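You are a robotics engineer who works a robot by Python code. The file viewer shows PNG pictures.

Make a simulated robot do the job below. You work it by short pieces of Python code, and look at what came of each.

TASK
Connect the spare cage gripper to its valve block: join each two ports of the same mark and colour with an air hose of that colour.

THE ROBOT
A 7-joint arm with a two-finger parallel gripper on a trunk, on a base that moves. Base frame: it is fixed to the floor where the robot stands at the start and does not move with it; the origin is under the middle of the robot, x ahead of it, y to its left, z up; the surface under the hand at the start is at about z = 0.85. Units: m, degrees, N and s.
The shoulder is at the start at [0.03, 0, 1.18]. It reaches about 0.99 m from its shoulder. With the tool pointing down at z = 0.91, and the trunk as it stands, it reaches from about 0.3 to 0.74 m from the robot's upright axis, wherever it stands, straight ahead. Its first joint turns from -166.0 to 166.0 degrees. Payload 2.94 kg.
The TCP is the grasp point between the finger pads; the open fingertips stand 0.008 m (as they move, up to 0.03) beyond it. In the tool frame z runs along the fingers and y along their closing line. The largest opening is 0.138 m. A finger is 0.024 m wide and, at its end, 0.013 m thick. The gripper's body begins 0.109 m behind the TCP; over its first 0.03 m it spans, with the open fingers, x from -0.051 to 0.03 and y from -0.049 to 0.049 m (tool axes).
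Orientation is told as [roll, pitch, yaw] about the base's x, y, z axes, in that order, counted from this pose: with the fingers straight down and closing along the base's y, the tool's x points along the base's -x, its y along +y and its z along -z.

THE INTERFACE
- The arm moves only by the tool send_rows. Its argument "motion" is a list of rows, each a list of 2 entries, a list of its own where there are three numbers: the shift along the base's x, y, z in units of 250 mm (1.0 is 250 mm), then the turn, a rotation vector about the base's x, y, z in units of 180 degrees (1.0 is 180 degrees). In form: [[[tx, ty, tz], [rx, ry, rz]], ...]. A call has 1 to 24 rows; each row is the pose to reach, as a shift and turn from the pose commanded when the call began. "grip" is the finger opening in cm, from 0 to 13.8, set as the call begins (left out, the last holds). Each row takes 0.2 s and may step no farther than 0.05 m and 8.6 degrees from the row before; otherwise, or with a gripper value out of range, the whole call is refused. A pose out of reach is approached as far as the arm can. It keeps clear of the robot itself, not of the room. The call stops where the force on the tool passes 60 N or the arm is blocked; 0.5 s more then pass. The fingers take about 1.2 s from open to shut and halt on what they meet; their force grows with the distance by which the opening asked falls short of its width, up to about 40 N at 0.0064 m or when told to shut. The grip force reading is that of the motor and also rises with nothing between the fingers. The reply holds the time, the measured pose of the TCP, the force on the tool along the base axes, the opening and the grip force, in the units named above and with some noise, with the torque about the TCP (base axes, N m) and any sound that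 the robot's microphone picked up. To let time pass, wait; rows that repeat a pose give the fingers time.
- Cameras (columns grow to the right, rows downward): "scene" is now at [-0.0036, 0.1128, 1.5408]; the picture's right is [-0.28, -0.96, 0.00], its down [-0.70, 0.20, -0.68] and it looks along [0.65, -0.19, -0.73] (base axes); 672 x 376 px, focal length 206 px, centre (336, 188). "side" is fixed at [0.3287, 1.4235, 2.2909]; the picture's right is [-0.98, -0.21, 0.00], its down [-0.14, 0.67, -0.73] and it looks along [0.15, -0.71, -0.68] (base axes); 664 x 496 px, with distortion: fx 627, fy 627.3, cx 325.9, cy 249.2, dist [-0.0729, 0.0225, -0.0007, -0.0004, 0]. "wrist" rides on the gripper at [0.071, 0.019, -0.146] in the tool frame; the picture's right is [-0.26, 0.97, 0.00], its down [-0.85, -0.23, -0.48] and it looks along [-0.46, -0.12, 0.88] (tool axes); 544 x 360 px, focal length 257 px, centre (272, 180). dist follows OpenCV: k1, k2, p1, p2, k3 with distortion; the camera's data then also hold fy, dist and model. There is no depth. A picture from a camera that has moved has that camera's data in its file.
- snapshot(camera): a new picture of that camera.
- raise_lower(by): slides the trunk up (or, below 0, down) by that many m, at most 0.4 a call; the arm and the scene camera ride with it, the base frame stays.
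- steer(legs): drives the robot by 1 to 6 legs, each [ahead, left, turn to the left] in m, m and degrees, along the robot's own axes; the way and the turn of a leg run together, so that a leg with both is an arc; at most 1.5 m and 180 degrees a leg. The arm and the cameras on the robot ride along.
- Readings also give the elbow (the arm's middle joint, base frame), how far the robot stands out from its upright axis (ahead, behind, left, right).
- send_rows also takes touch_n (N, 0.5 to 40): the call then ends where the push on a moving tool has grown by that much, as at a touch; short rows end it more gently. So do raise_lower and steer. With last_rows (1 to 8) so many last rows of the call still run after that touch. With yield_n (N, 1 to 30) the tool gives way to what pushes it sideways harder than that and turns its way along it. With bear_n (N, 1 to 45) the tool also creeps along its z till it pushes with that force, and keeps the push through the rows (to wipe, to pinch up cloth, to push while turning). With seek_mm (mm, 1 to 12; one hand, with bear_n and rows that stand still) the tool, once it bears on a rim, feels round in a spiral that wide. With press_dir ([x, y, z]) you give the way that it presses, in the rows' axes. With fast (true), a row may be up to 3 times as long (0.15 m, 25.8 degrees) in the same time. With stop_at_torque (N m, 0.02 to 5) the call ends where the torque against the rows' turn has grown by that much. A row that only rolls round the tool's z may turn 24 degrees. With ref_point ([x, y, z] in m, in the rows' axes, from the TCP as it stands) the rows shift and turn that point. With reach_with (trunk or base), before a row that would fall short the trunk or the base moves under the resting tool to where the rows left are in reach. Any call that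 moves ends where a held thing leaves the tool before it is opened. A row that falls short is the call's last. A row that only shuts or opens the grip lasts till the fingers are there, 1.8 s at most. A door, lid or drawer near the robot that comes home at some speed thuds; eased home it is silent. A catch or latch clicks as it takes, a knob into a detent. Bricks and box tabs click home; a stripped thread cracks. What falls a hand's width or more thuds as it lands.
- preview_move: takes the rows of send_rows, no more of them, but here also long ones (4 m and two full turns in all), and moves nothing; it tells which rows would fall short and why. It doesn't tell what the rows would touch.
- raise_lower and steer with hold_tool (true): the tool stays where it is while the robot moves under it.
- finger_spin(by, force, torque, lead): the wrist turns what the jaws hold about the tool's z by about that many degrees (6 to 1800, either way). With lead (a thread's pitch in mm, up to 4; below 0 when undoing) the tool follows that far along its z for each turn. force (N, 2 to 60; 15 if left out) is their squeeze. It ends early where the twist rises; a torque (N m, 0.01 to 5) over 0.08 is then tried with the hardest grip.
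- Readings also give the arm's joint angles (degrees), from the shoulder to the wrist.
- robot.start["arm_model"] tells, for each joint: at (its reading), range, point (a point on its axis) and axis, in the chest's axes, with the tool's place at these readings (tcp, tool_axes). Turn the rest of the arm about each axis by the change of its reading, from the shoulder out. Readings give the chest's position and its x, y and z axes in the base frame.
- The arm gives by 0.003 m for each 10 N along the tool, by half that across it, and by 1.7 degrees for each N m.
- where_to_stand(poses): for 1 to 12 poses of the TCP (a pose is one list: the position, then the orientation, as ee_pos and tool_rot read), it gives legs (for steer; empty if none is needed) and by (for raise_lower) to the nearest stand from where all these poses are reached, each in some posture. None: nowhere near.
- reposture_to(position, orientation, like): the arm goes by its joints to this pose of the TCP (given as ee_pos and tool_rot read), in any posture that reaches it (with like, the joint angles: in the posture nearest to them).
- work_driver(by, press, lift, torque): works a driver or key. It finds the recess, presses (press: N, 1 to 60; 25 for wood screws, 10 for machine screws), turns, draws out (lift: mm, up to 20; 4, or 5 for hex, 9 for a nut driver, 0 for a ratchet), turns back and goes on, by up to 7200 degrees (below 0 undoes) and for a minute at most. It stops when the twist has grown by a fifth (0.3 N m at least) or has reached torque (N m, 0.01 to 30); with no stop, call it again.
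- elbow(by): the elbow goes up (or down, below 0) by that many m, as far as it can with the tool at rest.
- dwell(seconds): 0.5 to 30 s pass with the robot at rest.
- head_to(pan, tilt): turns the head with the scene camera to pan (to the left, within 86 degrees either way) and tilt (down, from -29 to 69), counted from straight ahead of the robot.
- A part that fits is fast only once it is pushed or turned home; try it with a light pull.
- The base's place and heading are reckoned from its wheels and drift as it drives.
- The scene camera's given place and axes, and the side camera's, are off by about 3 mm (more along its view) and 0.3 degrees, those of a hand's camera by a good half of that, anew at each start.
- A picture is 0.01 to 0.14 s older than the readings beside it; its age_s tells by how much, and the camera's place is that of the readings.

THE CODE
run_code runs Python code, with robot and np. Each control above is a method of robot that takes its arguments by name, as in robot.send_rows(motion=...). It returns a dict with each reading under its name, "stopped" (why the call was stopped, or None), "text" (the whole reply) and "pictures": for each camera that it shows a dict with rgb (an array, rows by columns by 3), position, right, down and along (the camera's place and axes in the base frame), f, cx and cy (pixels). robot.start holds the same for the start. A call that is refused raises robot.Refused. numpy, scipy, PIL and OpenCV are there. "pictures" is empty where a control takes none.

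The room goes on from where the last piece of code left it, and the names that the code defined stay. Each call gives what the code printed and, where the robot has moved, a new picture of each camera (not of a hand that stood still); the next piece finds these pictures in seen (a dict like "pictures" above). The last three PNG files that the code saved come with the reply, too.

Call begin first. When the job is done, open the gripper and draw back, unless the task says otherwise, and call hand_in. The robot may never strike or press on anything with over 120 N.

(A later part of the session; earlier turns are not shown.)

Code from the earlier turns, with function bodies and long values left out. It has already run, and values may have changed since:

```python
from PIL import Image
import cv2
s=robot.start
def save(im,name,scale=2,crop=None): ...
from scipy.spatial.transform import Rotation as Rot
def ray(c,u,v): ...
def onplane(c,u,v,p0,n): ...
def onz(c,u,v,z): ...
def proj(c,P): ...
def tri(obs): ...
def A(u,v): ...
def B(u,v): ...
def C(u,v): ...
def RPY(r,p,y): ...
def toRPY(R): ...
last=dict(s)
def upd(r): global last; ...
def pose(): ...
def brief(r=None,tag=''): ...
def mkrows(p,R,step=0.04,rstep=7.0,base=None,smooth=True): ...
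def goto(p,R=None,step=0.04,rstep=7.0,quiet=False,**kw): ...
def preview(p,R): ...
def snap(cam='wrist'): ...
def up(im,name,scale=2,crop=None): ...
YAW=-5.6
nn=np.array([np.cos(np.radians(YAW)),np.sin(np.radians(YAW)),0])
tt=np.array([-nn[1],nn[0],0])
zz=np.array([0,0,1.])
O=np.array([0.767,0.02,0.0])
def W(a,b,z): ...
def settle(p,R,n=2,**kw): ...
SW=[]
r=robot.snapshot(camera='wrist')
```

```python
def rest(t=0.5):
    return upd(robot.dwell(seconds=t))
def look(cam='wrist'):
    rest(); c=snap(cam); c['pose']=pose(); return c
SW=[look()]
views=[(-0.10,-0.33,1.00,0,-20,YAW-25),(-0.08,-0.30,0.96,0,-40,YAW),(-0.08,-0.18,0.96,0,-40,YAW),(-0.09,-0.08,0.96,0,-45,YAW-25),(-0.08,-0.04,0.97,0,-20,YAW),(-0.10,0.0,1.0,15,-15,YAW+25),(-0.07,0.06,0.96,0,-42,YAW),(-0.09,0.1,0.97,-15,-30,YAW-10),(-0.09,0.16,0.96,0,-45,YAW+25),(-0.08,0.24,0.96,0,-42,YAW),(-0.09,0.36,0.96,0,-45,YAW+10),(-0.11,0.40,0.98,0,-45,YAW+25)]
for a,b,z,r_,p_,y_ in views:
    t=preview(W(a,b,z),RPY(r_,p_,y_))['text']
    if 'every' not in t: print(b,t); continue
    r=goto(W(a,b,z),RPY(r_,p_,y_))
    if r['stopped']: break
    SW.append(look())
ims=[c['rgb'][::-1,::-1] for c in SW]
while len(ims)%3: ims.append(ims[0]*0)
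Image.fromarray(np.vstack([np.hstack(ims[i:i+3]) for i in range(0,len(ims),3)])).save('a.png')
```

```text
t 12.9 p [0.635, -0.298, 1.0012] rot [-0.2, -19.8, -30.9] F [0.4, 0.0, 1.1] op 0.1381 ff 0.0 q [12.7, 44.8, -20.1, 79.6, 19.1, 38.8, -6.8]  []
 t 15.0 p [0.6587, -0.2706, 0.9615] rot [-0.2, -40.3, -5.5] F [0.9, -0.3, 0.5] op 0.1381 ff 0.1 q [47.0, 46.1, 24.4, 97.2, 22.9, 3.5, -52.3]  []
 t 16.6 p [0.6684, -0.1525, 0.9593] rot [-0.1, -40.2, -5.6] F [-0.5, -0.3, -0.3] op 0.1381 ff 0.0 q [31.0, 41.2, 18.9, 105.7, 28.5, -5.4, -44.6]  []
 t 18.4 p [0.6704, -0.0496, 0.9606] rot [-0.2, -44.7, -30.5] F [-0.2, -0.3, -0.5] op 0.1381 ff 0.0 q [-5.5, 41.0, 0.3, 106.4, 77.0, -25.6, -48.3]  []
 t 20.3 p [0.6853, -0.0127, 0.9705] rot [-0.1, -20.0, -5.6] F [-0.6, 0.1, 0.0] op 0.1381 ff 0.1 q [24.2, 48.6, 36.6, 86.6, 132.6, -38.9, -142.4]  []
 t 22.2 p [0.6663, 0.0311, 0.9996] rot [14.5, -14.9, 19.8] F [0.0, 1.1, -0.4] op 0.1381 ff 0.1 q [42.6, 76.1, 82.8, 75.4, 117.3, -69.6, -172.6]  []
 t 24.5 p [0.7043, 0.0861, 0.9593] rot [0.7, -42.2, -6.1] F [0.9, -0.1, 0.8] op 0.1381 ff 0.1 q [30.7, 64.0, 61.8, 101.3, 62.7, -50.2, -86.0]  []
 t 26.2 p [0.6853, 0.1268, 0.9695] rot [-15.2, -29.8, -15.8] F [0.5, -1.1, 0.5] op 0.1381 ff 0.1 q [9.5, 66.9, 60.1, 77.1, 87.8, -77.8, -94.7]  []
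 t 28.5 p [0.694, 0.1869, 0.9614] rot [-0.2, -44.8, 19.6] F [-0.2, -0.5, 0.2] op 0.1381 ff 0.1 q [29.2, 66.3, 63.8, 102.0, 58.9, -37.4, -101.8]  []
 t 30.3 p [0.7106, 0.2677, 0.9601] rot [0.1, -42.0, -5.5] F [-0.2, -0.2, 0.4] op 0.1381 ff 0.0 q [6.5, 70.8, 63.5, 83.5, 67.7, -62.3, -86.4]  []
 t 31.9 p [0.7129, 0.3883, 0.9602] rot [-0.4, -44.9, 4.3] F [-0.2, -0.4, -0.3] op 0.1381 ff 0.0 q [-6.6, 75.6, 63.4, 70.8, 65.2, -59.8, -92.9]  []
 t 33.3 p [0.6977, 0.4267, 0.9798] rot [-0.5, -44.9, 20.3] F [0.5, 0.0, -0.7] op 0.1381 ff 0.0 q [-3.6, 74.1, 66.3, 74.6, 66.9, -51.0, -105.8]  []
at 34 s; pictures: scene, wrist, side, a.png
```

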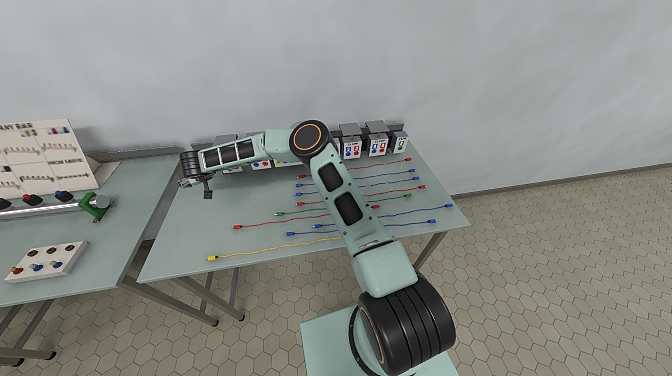

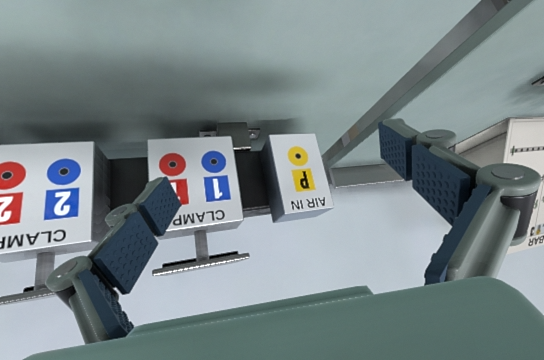

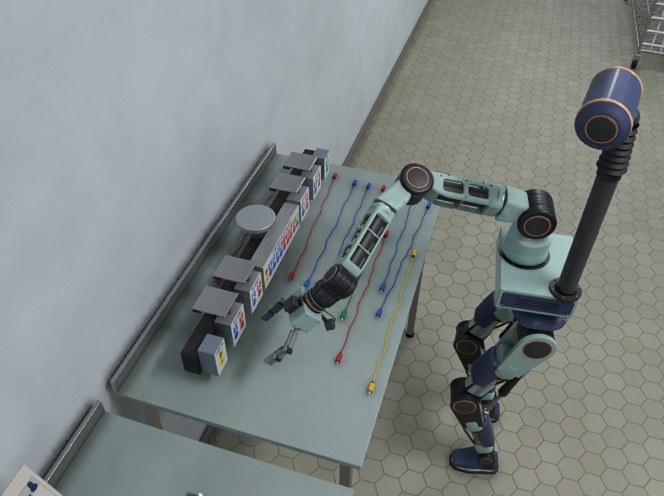

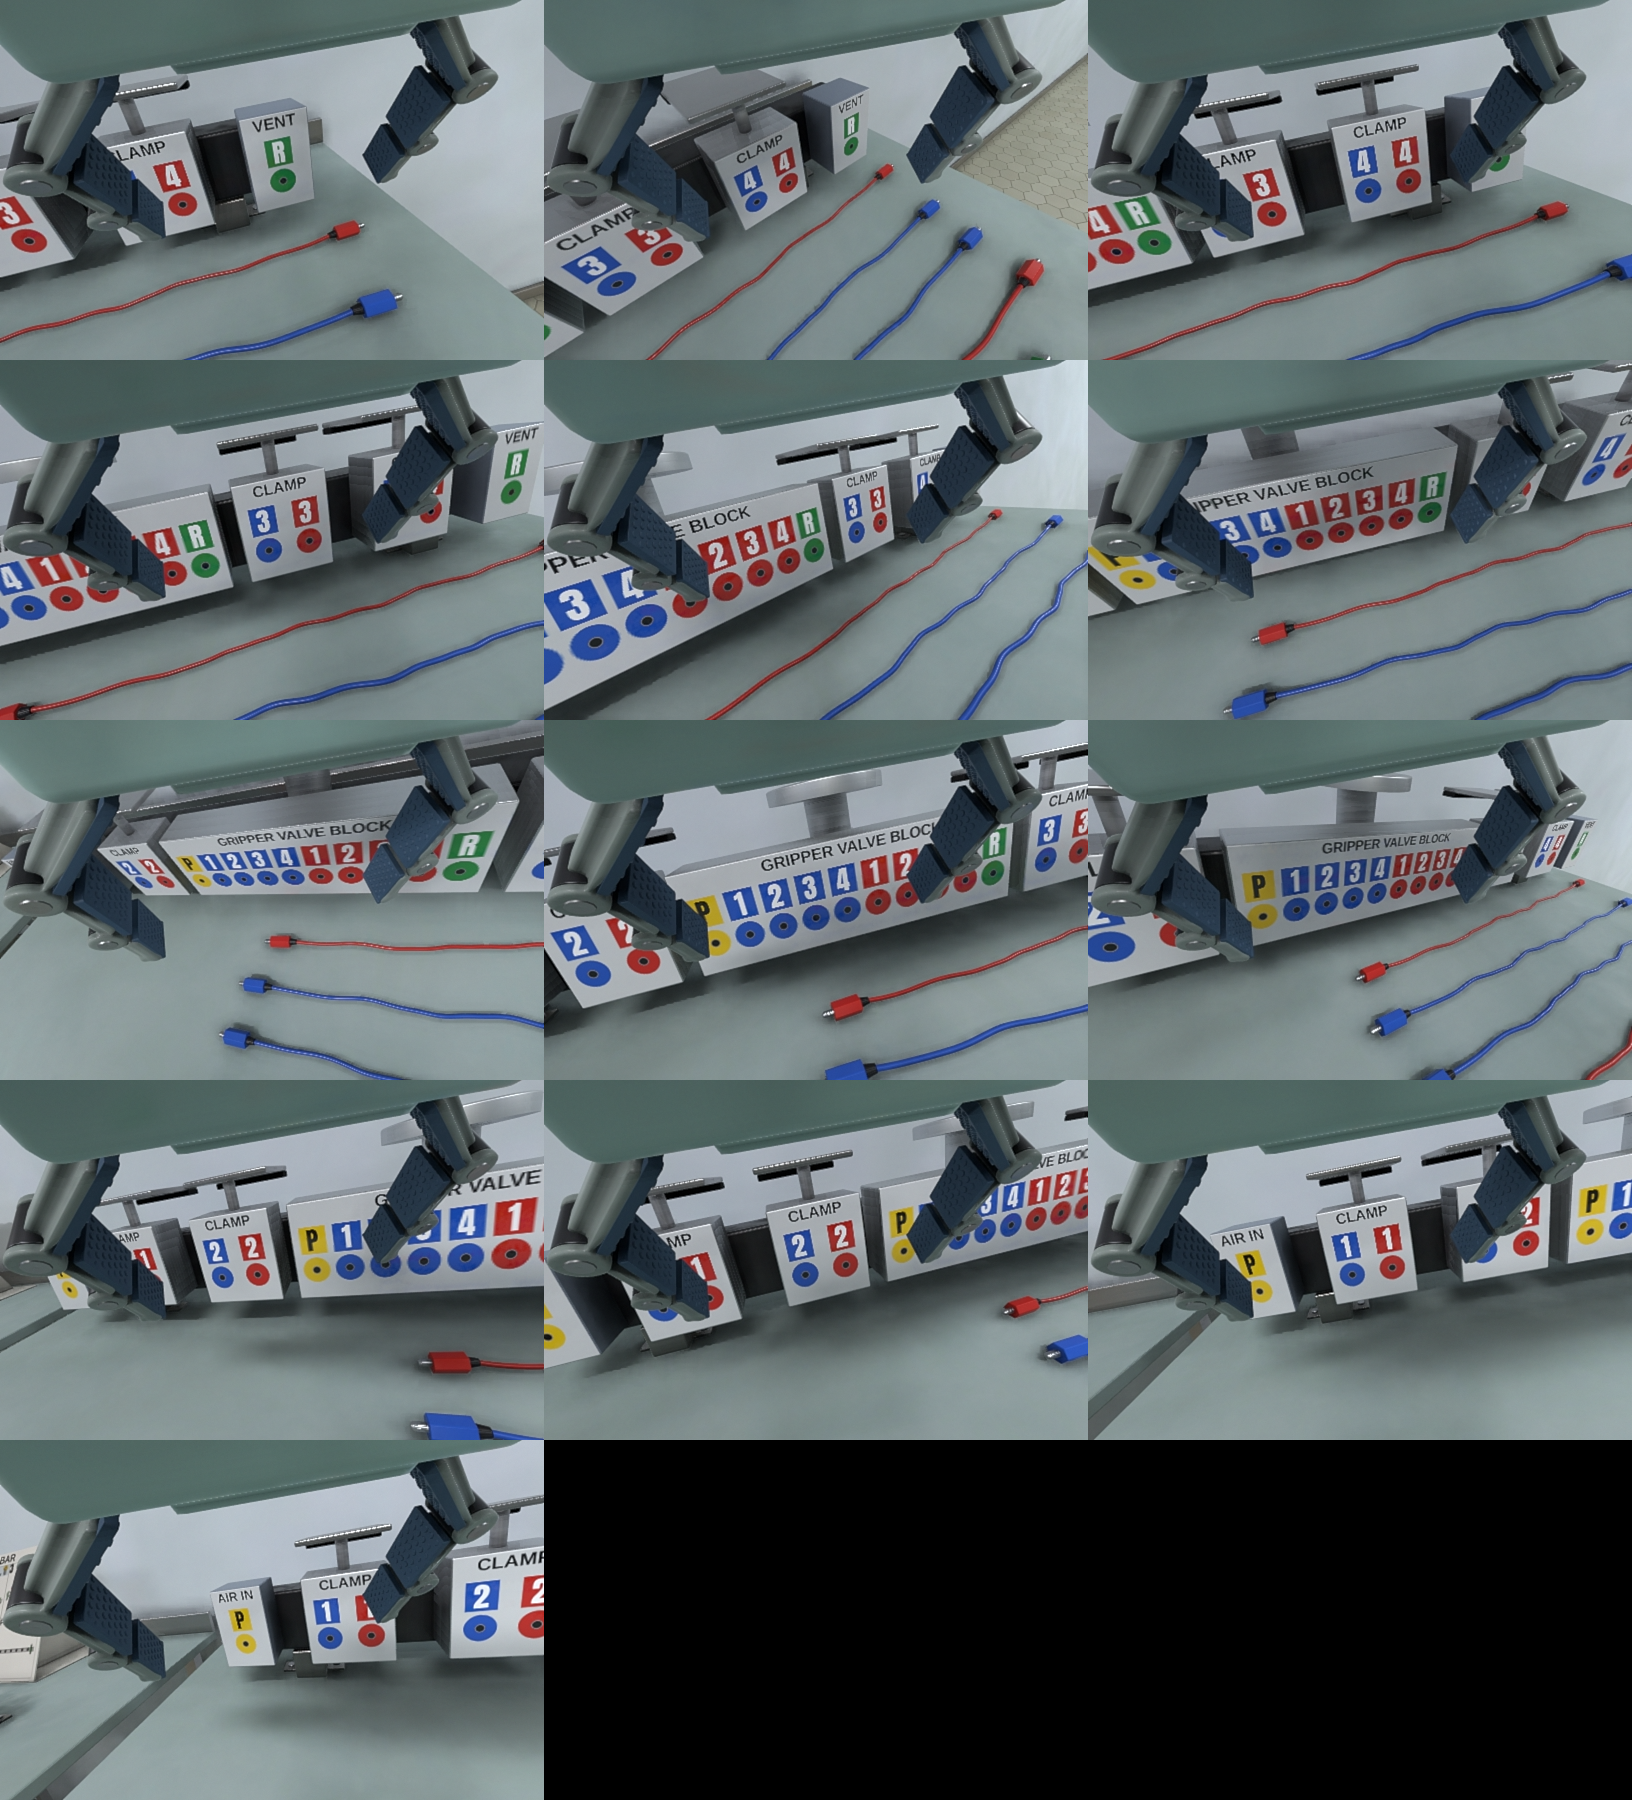

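```python
from scipy import ndimage as ndi
from scipy.optimize import least_squares
def cmask(rgb,col):
    a=rgb.astype(float);r,g,b=a[...,0],a[...,1],a[...,2]
    if col=='r': return (r>1.7*g)&(r>1.6*b)&(r>55)
    if col=='b': return (b>1.55*g)&(b>2.0*r)&(b>75)
    if col=='g': return (g>1.55*r)&(g>1.3*b)&(g>45)
    if col=='y': return (r>1.8*b)&(g>1.5*b)&(g>0.65*r)&(r>80)
def ports_in(c):
    out=[];rgb=c['rgb']
    for col in 'rbgy':
        m=cmask(rgb,col);lab,n=ndi.label(m)
        for i,sl in enumerate(ndi.find_objects(lab)):
            mm=lab==i+1
            if mm.sum()<60: continue
            f=ndi.binary_fill_holes(mm);h=f&~mm
            if h.sum()<3 or h.sum()>0.3*f.sum(): continue
            cs,_=cv2.findContours(f.astype(np.uint8),cv2.RETR_EXTERNAL,cv2.CHAIN_APPROX_NONE)
            cs=max(cs,key=len)
            if len(cs)<10: continue
            (ex,ey),(d1,d2),ang=cv2.fitEllipse(cs)
            pts=cs[:,0,:]-[ex,ey];t=np.radians(ang)
            u=(pts@[np.cos(t),np.sin(t)])/(d1/2);v=(pts@[-np.sin(t),np.cos(t)])/(d2/2)
            res=np.std(np.hypot(u,v))*(d1+d2)/4
            if res>0.5: continue
            hy,hx=ndi.center_of_mass(h)
            if np.hypot(hx-ex,hy-ey)>1.5 or rgb[h].max(1).min()>90: continue
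            a=rgb.astype(float)
            ch={'r':a[...,0]-a[...,1],'b':a[...,2]-a[...,0],'g':a[...,1]-a[...,0],'y':a[...,0]-a[...,2]}[col]
            inner=ndi.binary_dilation(h,iterations=2)&ndi.binary_erosion(f,iterations=1)
            ref=np.median(ch[mm])
            w=np.clip(1-ch/ref-0.15,0,0.75)*inner
            wy,wx=ndi.center_of_mass(w)
            w2=np.where(ndi.binary_erosion(f,iterations=1),1,np.clip(ch/ref,0,1))*ndi.binary_dilation(f,iterations=1)
            oy,ox=ndi.center_of_mass(w2)
            out.append((col,wx,wy,ox,oy,max(d1,d2)))
    return out
for i,c in enumerate(SW):
    o=ports_in(c); c['det']=o
    L=[]
    for col,x,y,ox,oy,d in o:
        P=onplane(c,x,y,O,nn); L.append((round(float((P-O)@tt),3),round(float(P[2]),3),col,round(x-ox,1),round(y-oy,1)))
    print(i,[tuple(float(q) if not isinstance(q,str) else q for q in l) for l in sorted(L)])
```

```text
0 [(-0.453, 0.918, 'g', -0.2, -0.3), (-0.353, 0.918, 'r', -0.1, -0.3), (-0.218, 0.919, 'r', -0.1, -0.5)]
1 [(-0.463, 0.912, 'g', -0.1, -0.2), (-0.362, 0.913, 'r', -0.4, -0.2), (-0.319, 0.913, 'b', -0.4, -0.2), (-0.223, 0.914, 'r', -0.7, -0.2), (-0.181, 0.914, 'b', -0.6, -0.4)]
2 [(-0.361, 0.918, 'r', -0.2, -0.4), (-0.319, 0.918, 'b', -0.3, -0.2), (-0.224, 0.919, 'r', -0.2, -0.3), (-0.12, 0.919, 'g', 0.3, -0.3), (-0.089, 0.919, 'r', 0.2, -0.4)]
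3 [(-0.468, 0.918, 'g', -0.3, -0.3), (-0.23, 0.919, 'r', -0.3, -0.3), (-0.188, 0.919, 'b', -0.0, -0.2), (-0.125, 0.919, 'g', 0.0, -0.3), (0.0, 0.92, 'r', 0.1, -0.4), (0.031, 0.92, 'b', 0.0, -0.3)]
4 [(-0.239, 0.919, 'r', -0.4, -0.0), (-0.196, 0.92, 'b', -0.3, 0.0), (-0.133, 0.92, 'g', -0.4, 0.0), (-0.101, 0.92, 'r', -0.5, -0.3), (-0.07, 0.92, 'r', -0.5, -0.1), (-0.038, 0.92, 'r', -0.4, -0.5), (0.024, 0.921, 'b', -0.7, 0.1), (0.055, 0.921, 'b', -0.7, -0.1)]
5 [(-0.335, 0.915, 'b', -0.2, -0.4), (-0.133, 0.916, 'g', -0.2, -0.4), (-0.101, 0.917, 'r', -0.1, -0.3), (-0.07, 0.917, 'r', -0.2, -0.3), (-0.038, 0.917, 'r', -0.0, -0.3), (-0.007, 0.917, 'r', -0.0, -0.3), (0.025, 0.917, 'b', -0.4, -0.4), (0.149, 0.918, 'y', -0.3, -0.5)]
6 [(-0.131, 0.915, 'g', 0.6, -0.6), (-0.037, 0.915, 'r', 0.1, -0.4), (-0.006, 0.916, 'r', 0.3, -0.4), (0.026, 0.916, 'b', 0.2, -0.4), (0.057, 0.916, 'b', 0.2, -0.4), (0.088, 0.916, 'b', 0.2, -0.4), (0.119, 0.917, 'b', 0.3, -0.3), (0.149, 0.917, 'y', 0.0, -0.4)]
7 [(-0.241, 0.919, 'r', -0.8, -0.1), (-0.199, 0.919, 'b', -0.3, -0.0), (-0.135, 0.919, 'g', -0.2, -0.1), (-0.01, 0.92, 'r', -0.1, -0.4), (0.021, 0.92, 'b', -0.2, -0.2), (0.052, 0.92, 'b', -0.1, 0.1), (0.083, 0.92, 'b', -0.2, -0.2), (0.114, 0.92, 'b', -0.1, -0.4), (0.248, 0.921, 'b', 0.2, -0.5)]
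8 [(-0.077, 0.919, 'r', -0.3, -0.1), (-0.045, 0.919, 'r', -0.3, -0.1), (-0.013, 0.919, 'r', -0.3, -0.1), (0.018, 0.919, 'b', -0.2, -0.1), (0.049, 0.919, 'b', -0.3, -0.2), (0.081, 0.919, 'b', -0.5, -0.1), (0.112, 0.92, 'b', -0.2, -0.3), (0.143, 0.92, 'y', -0.3, -0.5)]
9 [(-0.012, 0.92, 'r', 0.3, -0.6), (0.019, 0.921, 'b', 0.2, -0.4), (0.051, 0.921, 'b', 0.4, -0.3), (0.113, 0.921, 'b', 0.1, -0.4), (0.144, 0.921, 'y', 0.1, -0.3), (0.206, 0.921, 'r', 0.2, -0.2), (0.247, 0.921, 'b', 0.3, -0.2), (0.477, 0.921, 'y', 0.4, -0.2)]
10 [(-0.051, 0.919, 'r', -0.2, -0.3), (-0.019, 0.92, 'r', -0.2, -0.3), (0.013, 0.92, 'b', -0.3, -0.1), (0.044, 0.92, 'b', 0.1, 0.0), (0.201, 0.92, 'r', -0.3, -0.3), (0.243, 0.92, 'b', -0.1, -0.4)]
11 [(0.135, 0.92, 'y', -0.5, -0.3), (0.198, 0.921, 'r', -0.2, -0.2), (0.332, 0.921, 'r', 0.1, -0.3), (0.374, 0.921, 'b', -0.1, -0.3)]
12 [(0.239, 0.921, 'b', 0.2, -0.4), (0.332, 0.921, 'r', 0.2, -0.5), (0.373, 0.921, 'b', 0.2, -0.3), (0.471, 0.922, 'y', 0.3, -0.2)]
at 34 s; pictures: none, as the robot has not moved
```

```python
PB={'vent':('g',-0.462),'c4r':('r',-0.36),'c4b':('b',-0.322),'c3r':('r',-0.23),'c3b':('b',-0.19),'vR':('g',-0.128),'vr4':('r',-0.098),'vr3':('r',-0.072),'vr2':('r',-0.042),'vr1':('r',-0.01),'vb4':('b',0.022),'vb3':('b',0.052),'vb2':('b',0.084),'vb1':('b',0.115),'vP':('y',0.145),'c2r':('r',0.202),'c2b':('b',0.244),'c1r':('r',0.332),'c1b':('b',0.374),'air':('y',0.473)}
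names=list(PB)
obs=[]
for i,c in enumerate(SW):
    for col,x,y,ox,oy,d in c['det']:
        b=(onplane(c,x,y,O,nn)-O)@tt
        k=min([k for k in names if PB[k][0]==col],key=lambda k:abs(PB[k][1]-b))
        obs.append((i,k,ox,oy))
def corr(c,h):
    M=np.stack([c['right'],c['down'],c['along']],1)
    M2=M@Rot.from_rotvec(h[3:6]).as_matrix()
    d=dict(c);d['position']=np.array(c['position'])+M@h[:3];d['right'],d['down'],d['along']=M2.T
    d['f']=c['f']*(1+h[6]);d['cx']=c['cx']+h[7];d['cy']=c['cy']+h[8]
    return d
sig=np.array([.002,.002,.003,.004,.004,.004,1e-5,0.5,0.5])
def fres(x):
    h=x[:9];P=x[9:].reshape(-1,3);cs=[corr(c,h) for c in SW]
    r=[proj(cs[i],P[names.index(k)])-[u,v] for i,k,u,v in obs]
    return np.concatenate([np.ravel(r)/0.3,h/sig])
x0=np.concatenate([np.zeros(9),np.ravel([W(0,PB[k][1],0.92) for k in names])])
sol=least_squares(fres,x0,loss='soft_l1',x_scale='jac')
print(sol.x[:9]); r=fres(sol.x)[:-9].reshape(-1,2)*0.3; print('rms',r.std(0))
for i in range(len(SW)): print(i,r[[o[0]==i for o in obs]].mean(0))
PP=sol.x[9:].reshape(-1,3)
for k,p in zip(names,PP): print(k,p,sum(o[1]==k for o in obs),round((p-O)@nn,4),round((p-O)@tt,4))
```

```text
[-0.0005 -0.0014  0.0021 -0.0032  0.0014 -0.0002  0.     -0.4013 -0.2017]
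rms [0.4708 0.2659]
0 [-0.0838 -0.1937]
1 [-0.1895  0.2383]
2 [0.3479 0.1589]
3 [-0.0658  0.2535]
4 [ 0.1935 -0.5108]
5 [ 0.3046 -0.0037]
6 [0.1897 0.0481]
7 [-0.3681  0.1282]
8 [-0.4656 -0.073 ]
9 [-0.3389 -0.098 ]
10 [0.4412 0.1345]
11 [0.2786 0.072 ]
12 [-0.0043 -0.0992]
vent [ 0.7125 -0.4276  0.9235] 3 -0.0105 -0.4507
c4r [ 0.7224 -0.3335  0.9234] 3 -0.0099 -0.3562
c4b [ 0.726  -0.2936  0.9236] 3 -0.0102 -0.3161
c3r [ 0.7369 -0.2041  0.9227] 6 -0.008 -0.226
c3b [ 0.7402 -0.1641  0.923 ] 4 -0.0087 -0.1858
vR [ 0.747  -0.1056  0.9227] 6 -0.0076 -0.1269
vr4 [ 0.7499 -0.076   0.9231] 3 -0.0077 -0.0972
vr3 [ 0.7545 -0.0466  0.9226] 3 -0.006 -0.0675
vr2 [ 0.7558 -0.0161  0.9235] 5 -0.0076 -0.037
vr1 [0.7594 0.0142 0.9232] 7 -0.007 -0.0065
vb4 [0.7626 0.0439 0.9231] 8 -0.0067 0.0233
vb3 [0.7666 0.0735 0.9227] 6 -0.0057 0.0532
vb2 [0.7701 0.1035 0.9224] 3 -0.0051 0.0834
vb1 [0.7734 0.1334 0.9225] 4 -0.0047 0.1135
vP [0.7755 0.1632 0.9229] 5 -0.0055 0.1433
c2r [0.7806 0.2233 0.9232] 3 -0.0063 0.2037
c2b [0.7863 0.2623 0.9228] 4 -0.0044 0.243
c1r [0.807  0.35   0.9183] 2 0.0076 0.3323
c1b [0.8108 0.392  0.9185] 2 0.0073 0.3745
air [0.8089 0.4866 0.9235] 2 -0.0039 0.4685
at 34 s; pictures: none, as the robot has not moved
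```

```python
LB={'vent':-.46,'c4r':-.365,'c4b':-.325,'c3r':-.235,'c3b':-.195,'vR':-.135,'vr4':-.105,'vr3':-.075,'vr2':-.045,'vr1':-.015,'vb4':.015,'vb3':.045,'vb2':.075,'vb1':.105,'vP':.135,'c2r':.195,'c2b':.235,'c1r':.325,'c1b':.365,'air':.46}
def layout(q):
    y=q[3];t=np.array([-np.sin(y),np.cos(y),0]);return np.array([q[:3]+LB[k]*t for k in names])
def fres2(x): return fres(np.concatenate([x[:9],layout(x[9:]).ravel()]))
sol=least_squares(fres2,np.r_[np.zeros(9),0.76,0.03,0.923,-0.1],loss='soft_l1',x_scale='jac')
print(sol.x, np.degrees(sol.x[-1])); r=fres2(sol.x)[:-9].reshape(-1,2)*0.3; print('rms',r.std(0))
for k in names: print(k,r[[o[1]==k for o in obs]].mean(0),end='; ')
HC=sol.x[:9].copy()
def setpanel(o,yaw):
    global O,YAW,nn,tt,PZ
    YAW=float(yaw);O=np.array([o[0],o[1],0.]);PZ=float(o[2])
    nn=np.array([np.cos(np.radians(YAW)),np.sin(np.radians(YAW)),0]); tt=np.array([-nn[1],nn[0],0])
setpanel(sol.x[9:12],np.degrees(sol.x[12]))
def AB(P): P=np.array(P);return np.array([(P-O)@nn,(P-O)@tt,P[2]])
AM=s['arm_model']
def FK(q,all_=False):
    T=np.eye(4);pts=[]
    for i in range(7):
        a=np.array(AM['axis'][i]);a=a/np.linalg.norm(a);p=np.array(AM['point'][i])
        pts.append(T[:3,:3]@p+T[:3,3])
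        R=Rot.from_rotvec(a*np.radians(q[i]-AM['at'][i])).as_matrix()
        M=np.eye(4);M[:3,:3]=R;M[:3,3]=p-R@p;T=T@M
    ch=np.array(last['chest position']);CA=np.array(last['chest axes']).T
    p=ch+CA@(T[:3,:3]@AM['tcp']+T[:3,3]);R=CA@T[:3,:3]@np.array(AM['tool_axes']).T
    return (p,R,[ch+CA@x for x in pts]) if all_ else (p,R)
print(); print(FK(last['joint angles'])[0],last['ee_pos'])
RG=np.array(AM['range'])
def IK(p,R,q0,w3=0.02,q3=0):
    def f(q):
        a,b=FK(q);return np.r_[(a-p)*1000,Rot.from_matrix(b@R.T).as_rotvec(degrees=True)*5,w3*(q[2]-q3)]
    so=least_squares(f,np.clip(q0,RG[:,0]+3,RG[:,1]-3),bounds=(RG[:,0]+2,RG[:,1]-2))
    return so.x,np.linalg.norm(so.fun[:6])
goto(W(-0.17,0.25,1.05),RPY(0,-20,YAW))
r=upd(robot.elbow(by=0.3)); brief(r); print(r['elbow'])
goto(W(-0.2,0.2,0.98),RPY(0,0,YAW),grip=1.6)
rest(1.0);c=look();brief();up(c,'a.png',2.5)
```

```text
[ 0.0003 -0.001   0.0022 -0.0009  0.0017 -0.0003  0.      0.064  -0.358   0.7612  0.0294  0.923  -0.1049] -6.010402189275365
rms [0.5917 0.3647]
vent [-0.4214  0.0298]; c4r [-0.25    0.0829]; c4b [0.0619 0.1549]; c3r [-0.5888  0.2846]; c3b [-0.5915  0.3868]; vR [0.0828 0.0999]; vr4 [ 0.4638 -0.2131]; vr3 [ 0.1147 -0.3155]; vr2 [ 0.3279 -0.2341]; vr1 [ 0.0397 -0.0277]; vb4 [-0.0275 -0.0979]; vb3 [ 0.1761 -0.1896]; vb2 [-0.0422  0.019 ]; vb1 [-0.0319 -0.094 ]; vP [ 0.0337 -0.0206]; c2r [-0.1269  0.1732]; c2b [ 0.2447 -0.1116]; c1r [ 0.1602 -0.0429]; c1b [-0.0575  0.1068]; air [-0.4231 -0.0156]; 
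[0.6963 0.4281 0.9794] [0.6975, 0.4265, 0.9801]
 t 35.5 p [0.6184, 0.2964, 1.0475] rot [0.2, -19.9, -6.4] F [0.7, 0.4, 0.1] op 0.1381 ff 0.1 q [6.5, 64.2, 76.4, 78.1, 98.7, -77.6, -103.6]  []
 t 37.5 p [0.6188, 0.2966, 1.0482] rot [0.1, -19.9, -6.4] F [-0.1, -0.1, -0.9] op 0.1381 ff 0.1 q [-22.2, 40.4, 14.9, 77.9, 151.1, -50.0, -124.9]  []
[0.2662, 0.105, 1.4319]
 t 38.5 p [0.5798, 0.2492, 0.9819] rot [0.1, -0.1, -5.9] F [-0.6, -0.6, 0.8] op 0.0263 ff 1.7 q [-3.1, 52.3, 37.2, 74.0, 147.9, -64.0, -130.8]  []
 t 40.1 p [0.5813, 0.2498, 0.9823] rot [0.1, 0.0, -5.9] F [1.2, 0.6, -0.3] op 0.0155 ff 0.0 q [-3.2, 52.4, 37.2, 73.7, 147.9, -64.1, -130.9]  []
at 40 s; pictures: scene, wrist, side, a.png
```

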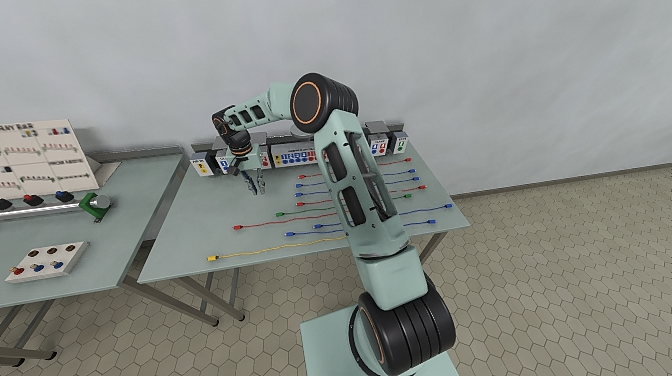

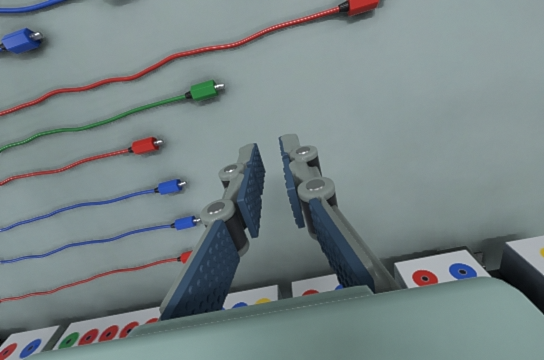

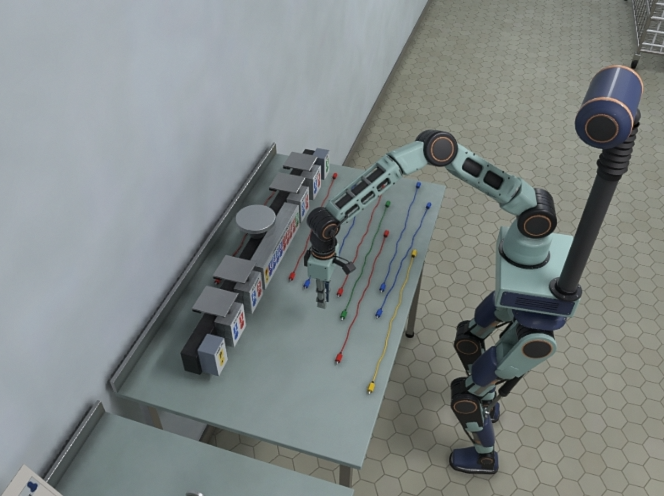

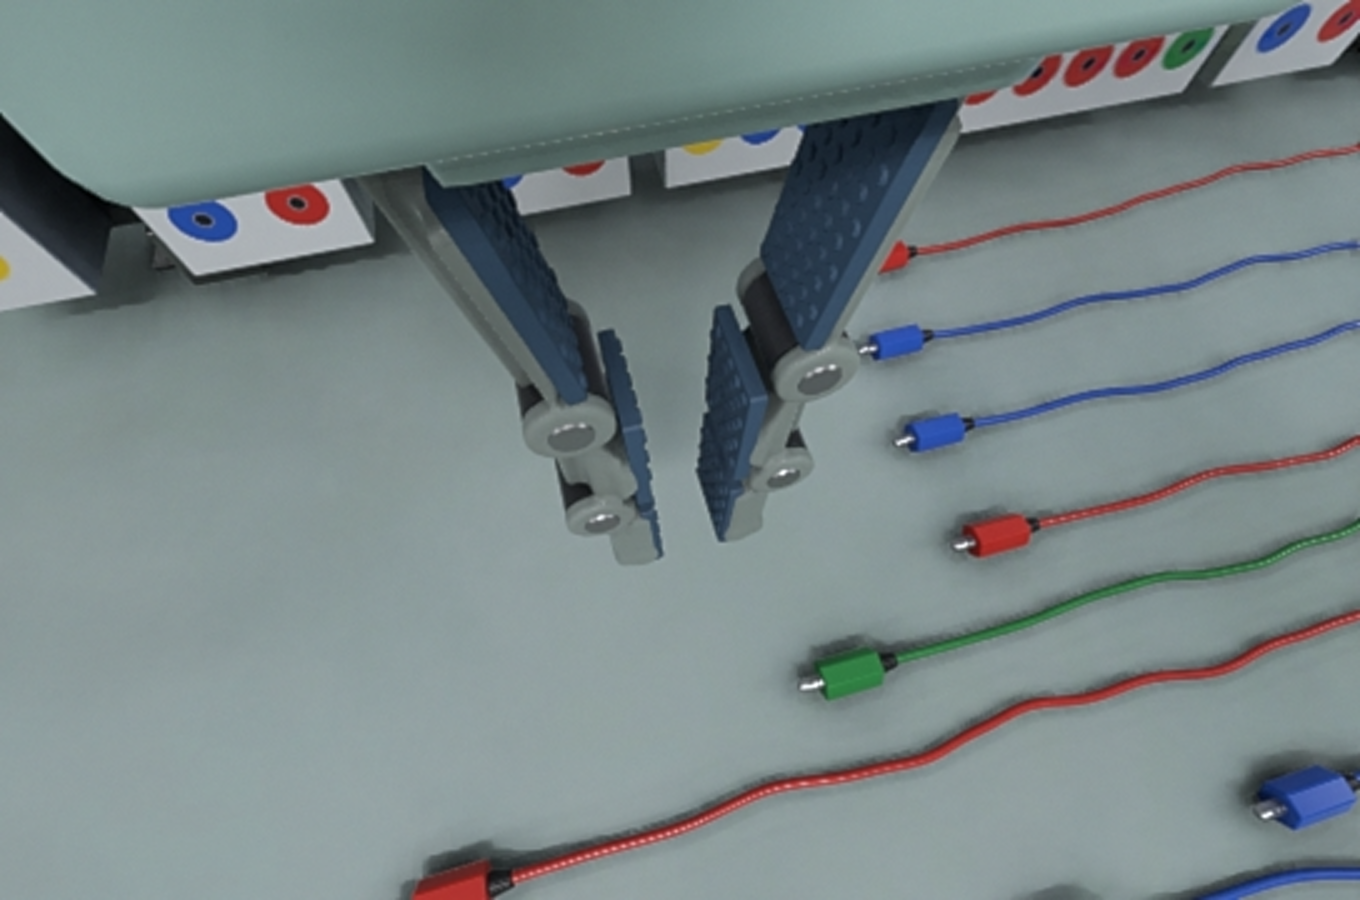

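```python
CMD=None
def sync():
    global CMD
    CMD=pose()
def goto(p,R=None,step=0.04,rstep=7.0,quiet=False,**kw):
    global CMD
    if CMD is None: sync()
    if R is None: R=CMD[1]
    p=np.array(p,float)
    rows=mkrows(p,R,step,rstep,base=CMD)
    p0,Rc=CMD
    while rows:
        part=rows[:24]
        r=upd(robot.send_rows(motion=part,**kw))
        if r['stopped']:
            sync(); break
        CMD=(CMD[0]+np.array(part[-1][0])*0.25,Rot.from_rotvec(np.array(part[-1][1])*180,degrees=True).as_matrix()@CMD[1])
        rows=mkrows(p,R,step,rstep,base=CMD) if len(rows)>24 else []
    if np.linalg.norm(pose()[0]-CMD[0])>0.008: print('!! off by',pose()[0]-CMD[0]); print(r['text'])
    if not quiet or r['stopped']: brief(r)
    return r
def repose(p,R,like):
    global CMD
    r=upd(robot.reposture_to(position=[float(x) for x in p],orientation=[float(x) for x in toRPY(R)],like=[float(x) for x in like]))
    rest(); brief(r)
    if r['stopped']: sync()
    else: CMD=(np.array(p,float),R)
    return r
sync()
goto([0.52,0.2,1.2],RPY(0,0,YAW))
q,e=IK(np.array([0.52,0.2,1.2]),RPY(0,0,YAW),np.array([-20,20,0,90,0,60,-10.]));print(q,e)
repose([0.52,0.2,1.2],RPY(0,0,YAW),q)
goto(W(-0.2,0.2,0.90),RPY(0,0,YAW))
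r=goto(W(-0.2,0.2,0.85),step=0.003,touch_n=2.5); print(r['text'])
rest();brief()
```

```text
t 41.7 p [0.5192, 0.1994, 1.199] rot [0.2, -0.2, -5.9] F [0.3, -0.5, -0.7] op 0.0155 ff 0.1 q [15.7, 35.5, 62.1, 75.7, 149.1, -86.2, -130.7]  []
[-22.2242  23.969   -0.      75.4779   0.0049  80.5409  28.2396] 5.568109133566442e-13
 t 48.9 p [0.5216, 0.2003, 1.1991] rot [0.1, 0.1, -6.2] F [0.3, -0.6, -0.7] op 0.0155 ff 0.1 q [-21.7, 24.2, 0.5, 75.2, -0.1, 80.6, 28.3]  []
 t 51.4 p [0.5833, 0.2486, 0.9019] rot [0.1, 0.1, -6.2] F [0.4, 0.6, 0.4] op 0.0155 ff 0.1 q [-23.8, 54.2, 0.6, 74.3, -0.5, 51.7, 30.6]  []
 t 53.7 p [0.584, 0.2492, 0.8791] rot [0.1, 0.1, -6.2] F [-0.6, 0.5, 0.3] op 0.0155 ff 0.0 q [-23.8, 56.3, 0.6, 74.2, -0.5, 49.5, 30.5] STOP:stopped in row 9: the force on the tool changed by as much as was asked; the commanded pose now lies on the row's line, as far along as the tool got []
time: 53.7
ee_pos: [0.584, 0.2492, 0.8791]
tool_rot: [0.1, 0.1, -6.2]
force: [-0.6, 0.5, 0.3]
torque: [-0.02, 0.0, -0.01]
opening: 0.0155
finger_force: 0.0
joint angles: [-23.8, 56.3, 0.6, 74.2, -0.5, 49.5, 30.5]
elbow: [0.3224, 0.1315, 1.3526]
joints allow a turn about the tool's z of: [170.0, -230.0]
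trunk travel left (down, up): [-0.4, 0.053]
robot x, y, heading: [-0.0008, -0.0014, -0.1]
stands out: [0.636, 0.283, 0.299, 0.283]
chest position: [-0.0, 0.0009, 1.1803]
chest axes: [[1.0, 0.0, 0.0], [0.0, 1.0, 0.0], [0.0, 0.0, 1.0]]
head pan, tilt: [-16.1, 47.1]
stopped in row 9: the force on the tool changed by as much as was asked; the commanded pose now lies on the row's line, as far along as the tool got
 t 54.2 p [0.584, 0.2492, 0.8791] rot [0.2, 0.1, -6.2] F [0.5, -0.3, 0.0] op 0.0155 ff 0.1 q [-23.8, 56.2, 0.6, 74.2, -0.5, 49.5, 30.5]  []
at 54 s; pictures: scene, wrist, side
```

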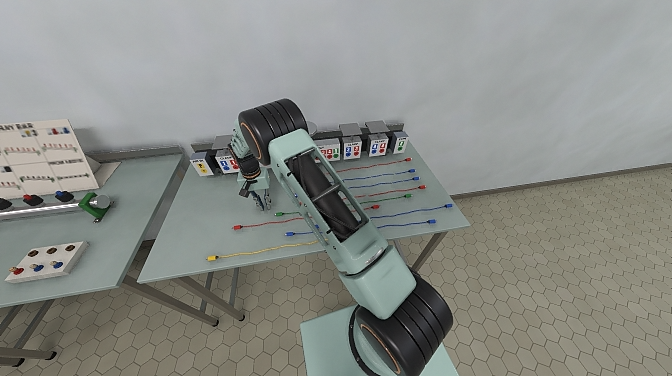

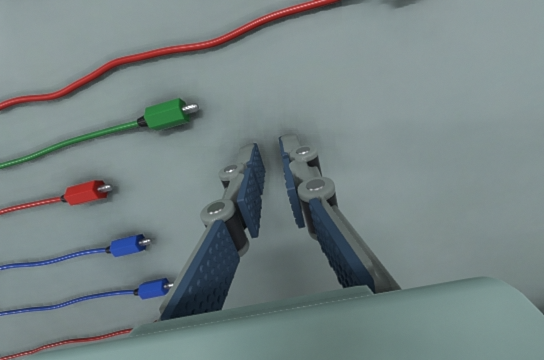

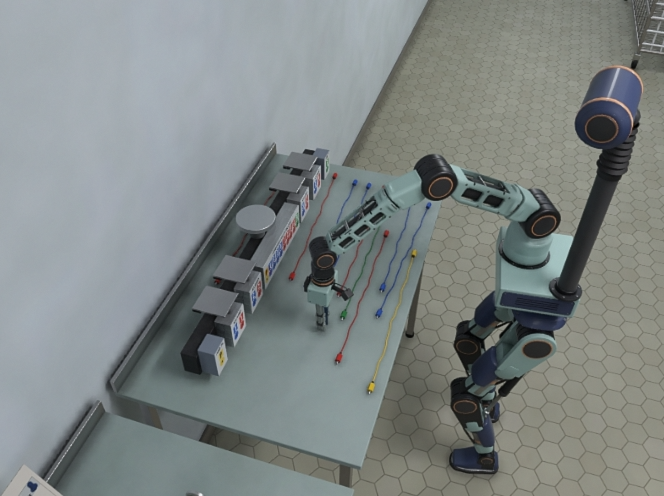

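```python
def force():
    r=rest(0.6); return np.array(r['force'])
def probe_down(zs):
    p=CMD[0].copy()
    for z in zs:
        p[2]=z; goto(p,quiet=True); f=force(); print(z,last['ee_pos'],f)
        if abs(f[2])>4: break
probe_down([0.8785,0.8775,0.8765,0.8755])
goto(W(-0.2,0.2,0.90),RPY(0,-20,YAW),quiet=True)
r=goto(W(-0.2,0.2,0.86),step=0.002,touch_n=2.5)
z0=last['ee_pos'][2]
probe_down([z0-0.0005,z0-0.0015,z0-0.0025])
goto(W(-0.2,0.2,0.895),grip=3.2,quiet=True);rest(1)
r=goto(W(-0.2,0.2,0.86),step=0.002,touch_n=2.5)
z0=last['ee_pos'][2]
probe_down([z0-0.0005,z0-0.0015,z0-0.0025])
goto(W(-0.2,0.2,0.93),quiet=True)
```

```text
0.8785 [0.584, 0.2492, 0.8791] [-0.4 -0.2  2.5]
0.8775 [0.584, 0.2492, 0.879] [ 0.3 -0.4  5.7]
 t 60.3 p [0.5823, 0.2491, 0.8817] rot [0.0, -20.1, -5.7] F [-0.4, 0.9, 0.3] op 0.0155 ff 0.0 q [-38.2, 48.6, -12.1, 95.3, -8.2, 20.8, 44.3] STOP:stopped in row 12: the force on the tool changed by as much as was asked; the commanded pose now lies on the row's line, as far along as the tool got []
0.8812000000000001 [0.5823, 0.2491, 0.8817] [0.8 0.2 2.7]
0.8802000000000001 [0.5822, 0.2491, 0.8817] [ 0.2 -0.1  4.1]
 t 66.4 p [0.5829, 0.2499, 0.8818] rot [0.1, -20.2, -5.7] F [0.3, -0.1, 0.4] op 0.0317 ff 0.1 q [-38.3, 48.6, -12.2, 95.2, -8.1, 20.9, 44.2] STOP:stopped in row 8: the force on the tool changed by as much as was asked; the commanded pose now lies on the row's line, as far along as the tool got []
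0.8813000000000001 [0.5829, 0.2498, 0.8818] [ 0.3 -0.1  0.8]
0.8803000000000001 [0.5829, 0.2498, 0.8818] [1.7 0.8 2.7]
0.8793000000000001 [0.5829, 0.2499, 0.8817] [0.4 0.2 3.8]
at 70 s; pictures: scene, wrist, side
```

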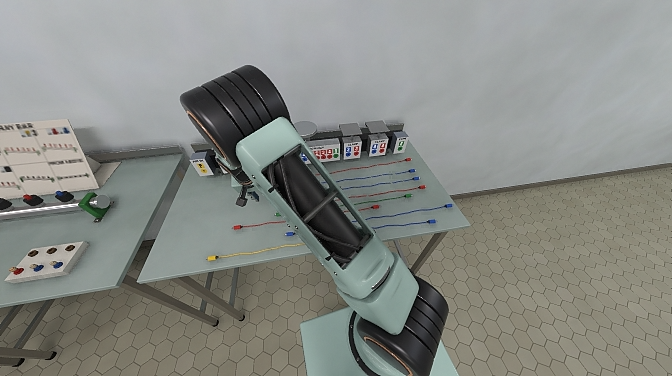

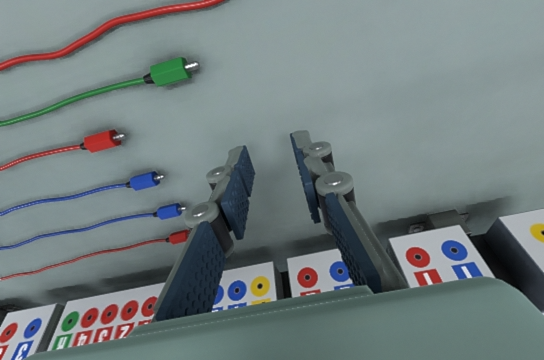

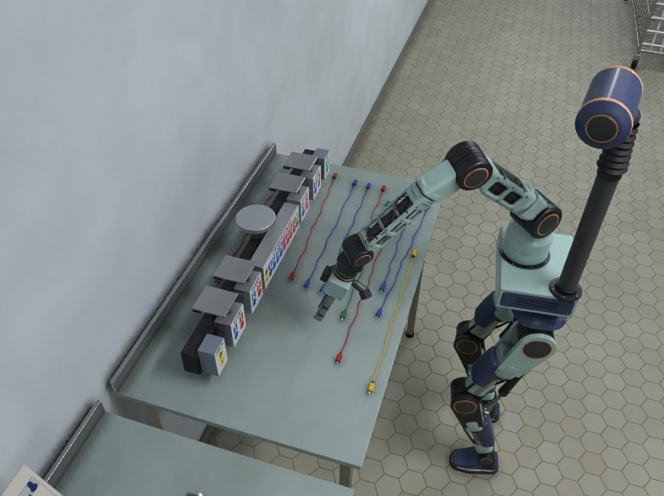

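```python
def lookc():
    c=look(); d=corr(c,HC); return d
c=lookc()
g=onz(c,170,72,0.858);print(g)
GV=[]
def crop_at(c,P,half=40,scale=6):
    u,v=proj(c,P);u=int(round(u));v=int(round(v))
    a=np.pad(c['rgb'],((half,half),(half,half),(0,0)))[v:v+2*half,u:u+2*half]
    return cv2.resize(a,None,fx=scale,fy=scale,interpolation=cv2.INTER_CUBIC),(u-half,v-half)
def aim(P,R,uv,dist):
    # TCP position that puts P at pixel uv at distance dist
    p0,Rc=c['pose'];o,d=ray(c,*uv);ot=Rc.T@(o-p0);dt=Rc.T@d
    return np.array(P)-R@(ot+dist*dt)
for R,uv,dist in [(RPY(0,-20,YAW),(272,60),0.175),(RPY(0,-20,YAW+45),(272,50),0.175),(RPY(0,-20,YAW+90),(272,50),0.175),(RPY(0,0,YAW-60),(272,50),0.19)]:
    p=aim(g,R,uv,dist); p[2]=max(p[2],0.91); print(p)
    goto(p,R); GV.append(lookc())
Image.fromarray(np.vstack([np.hstack([crop_at(v,g,45,7)[0] for v in GV[i:i+2]]) for i in (0,2)])).save('a.png')
print([crop_at(v,g,45,7)[1] for v in GV])
```

```text
[0.5282 0.199  0.858 ]
[0.5728 0.1774 0.91  ]
 t 71.4 p [0.5745, 0.1765, 0.9096] rot [0.1, -20.3, -6.0] F [0.3, 0.5, -0.7] op 0.0317 ff 0.1 q [-31.1, 40.8, -11.1, 104.9, -8.7, 17.3, 37.7]  []
[0.5797 0.2172 0.9119]
 t 73.8 p [0.5812, 0.216, 0.9121] rot [-0.3, -19.6, 39.0] F [-0.3, 1.0, -0.2] op 0.0317 ff 0.1 q [-3.3, 43.5, 20.2, 101.0, -19.2, 19.7, -5.9]  []
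[0.5517 0.2483 0.9119]
 t 76.2 p [0.5522, 0.2473, 0.9123] rot [-0.3, -20.0, 83.7] F [-0.4, 0.3, 0.3] op 0.0317 ff 0.0 q [13.0, 54.4, 43.5, 94.1, -27.0, 35.6, -48.7]  []
[0.5387 0.1309 0.91  ]
 t 81.5 p [0.5395, 0.1304, 0.9105] rot [-0.3, 0.0, -66.3] F [0.7, 1.0, 0.3] op 0.0317 ff 0.0 q [-20.2, 43.0, -8.0, 95.8, 8.1, 42.0, 74.6]  []
[(225, 14), (226, 4), (226, 4), (224, 3)]
at 82 s; pictures: scene, wrist, side, a.png
```

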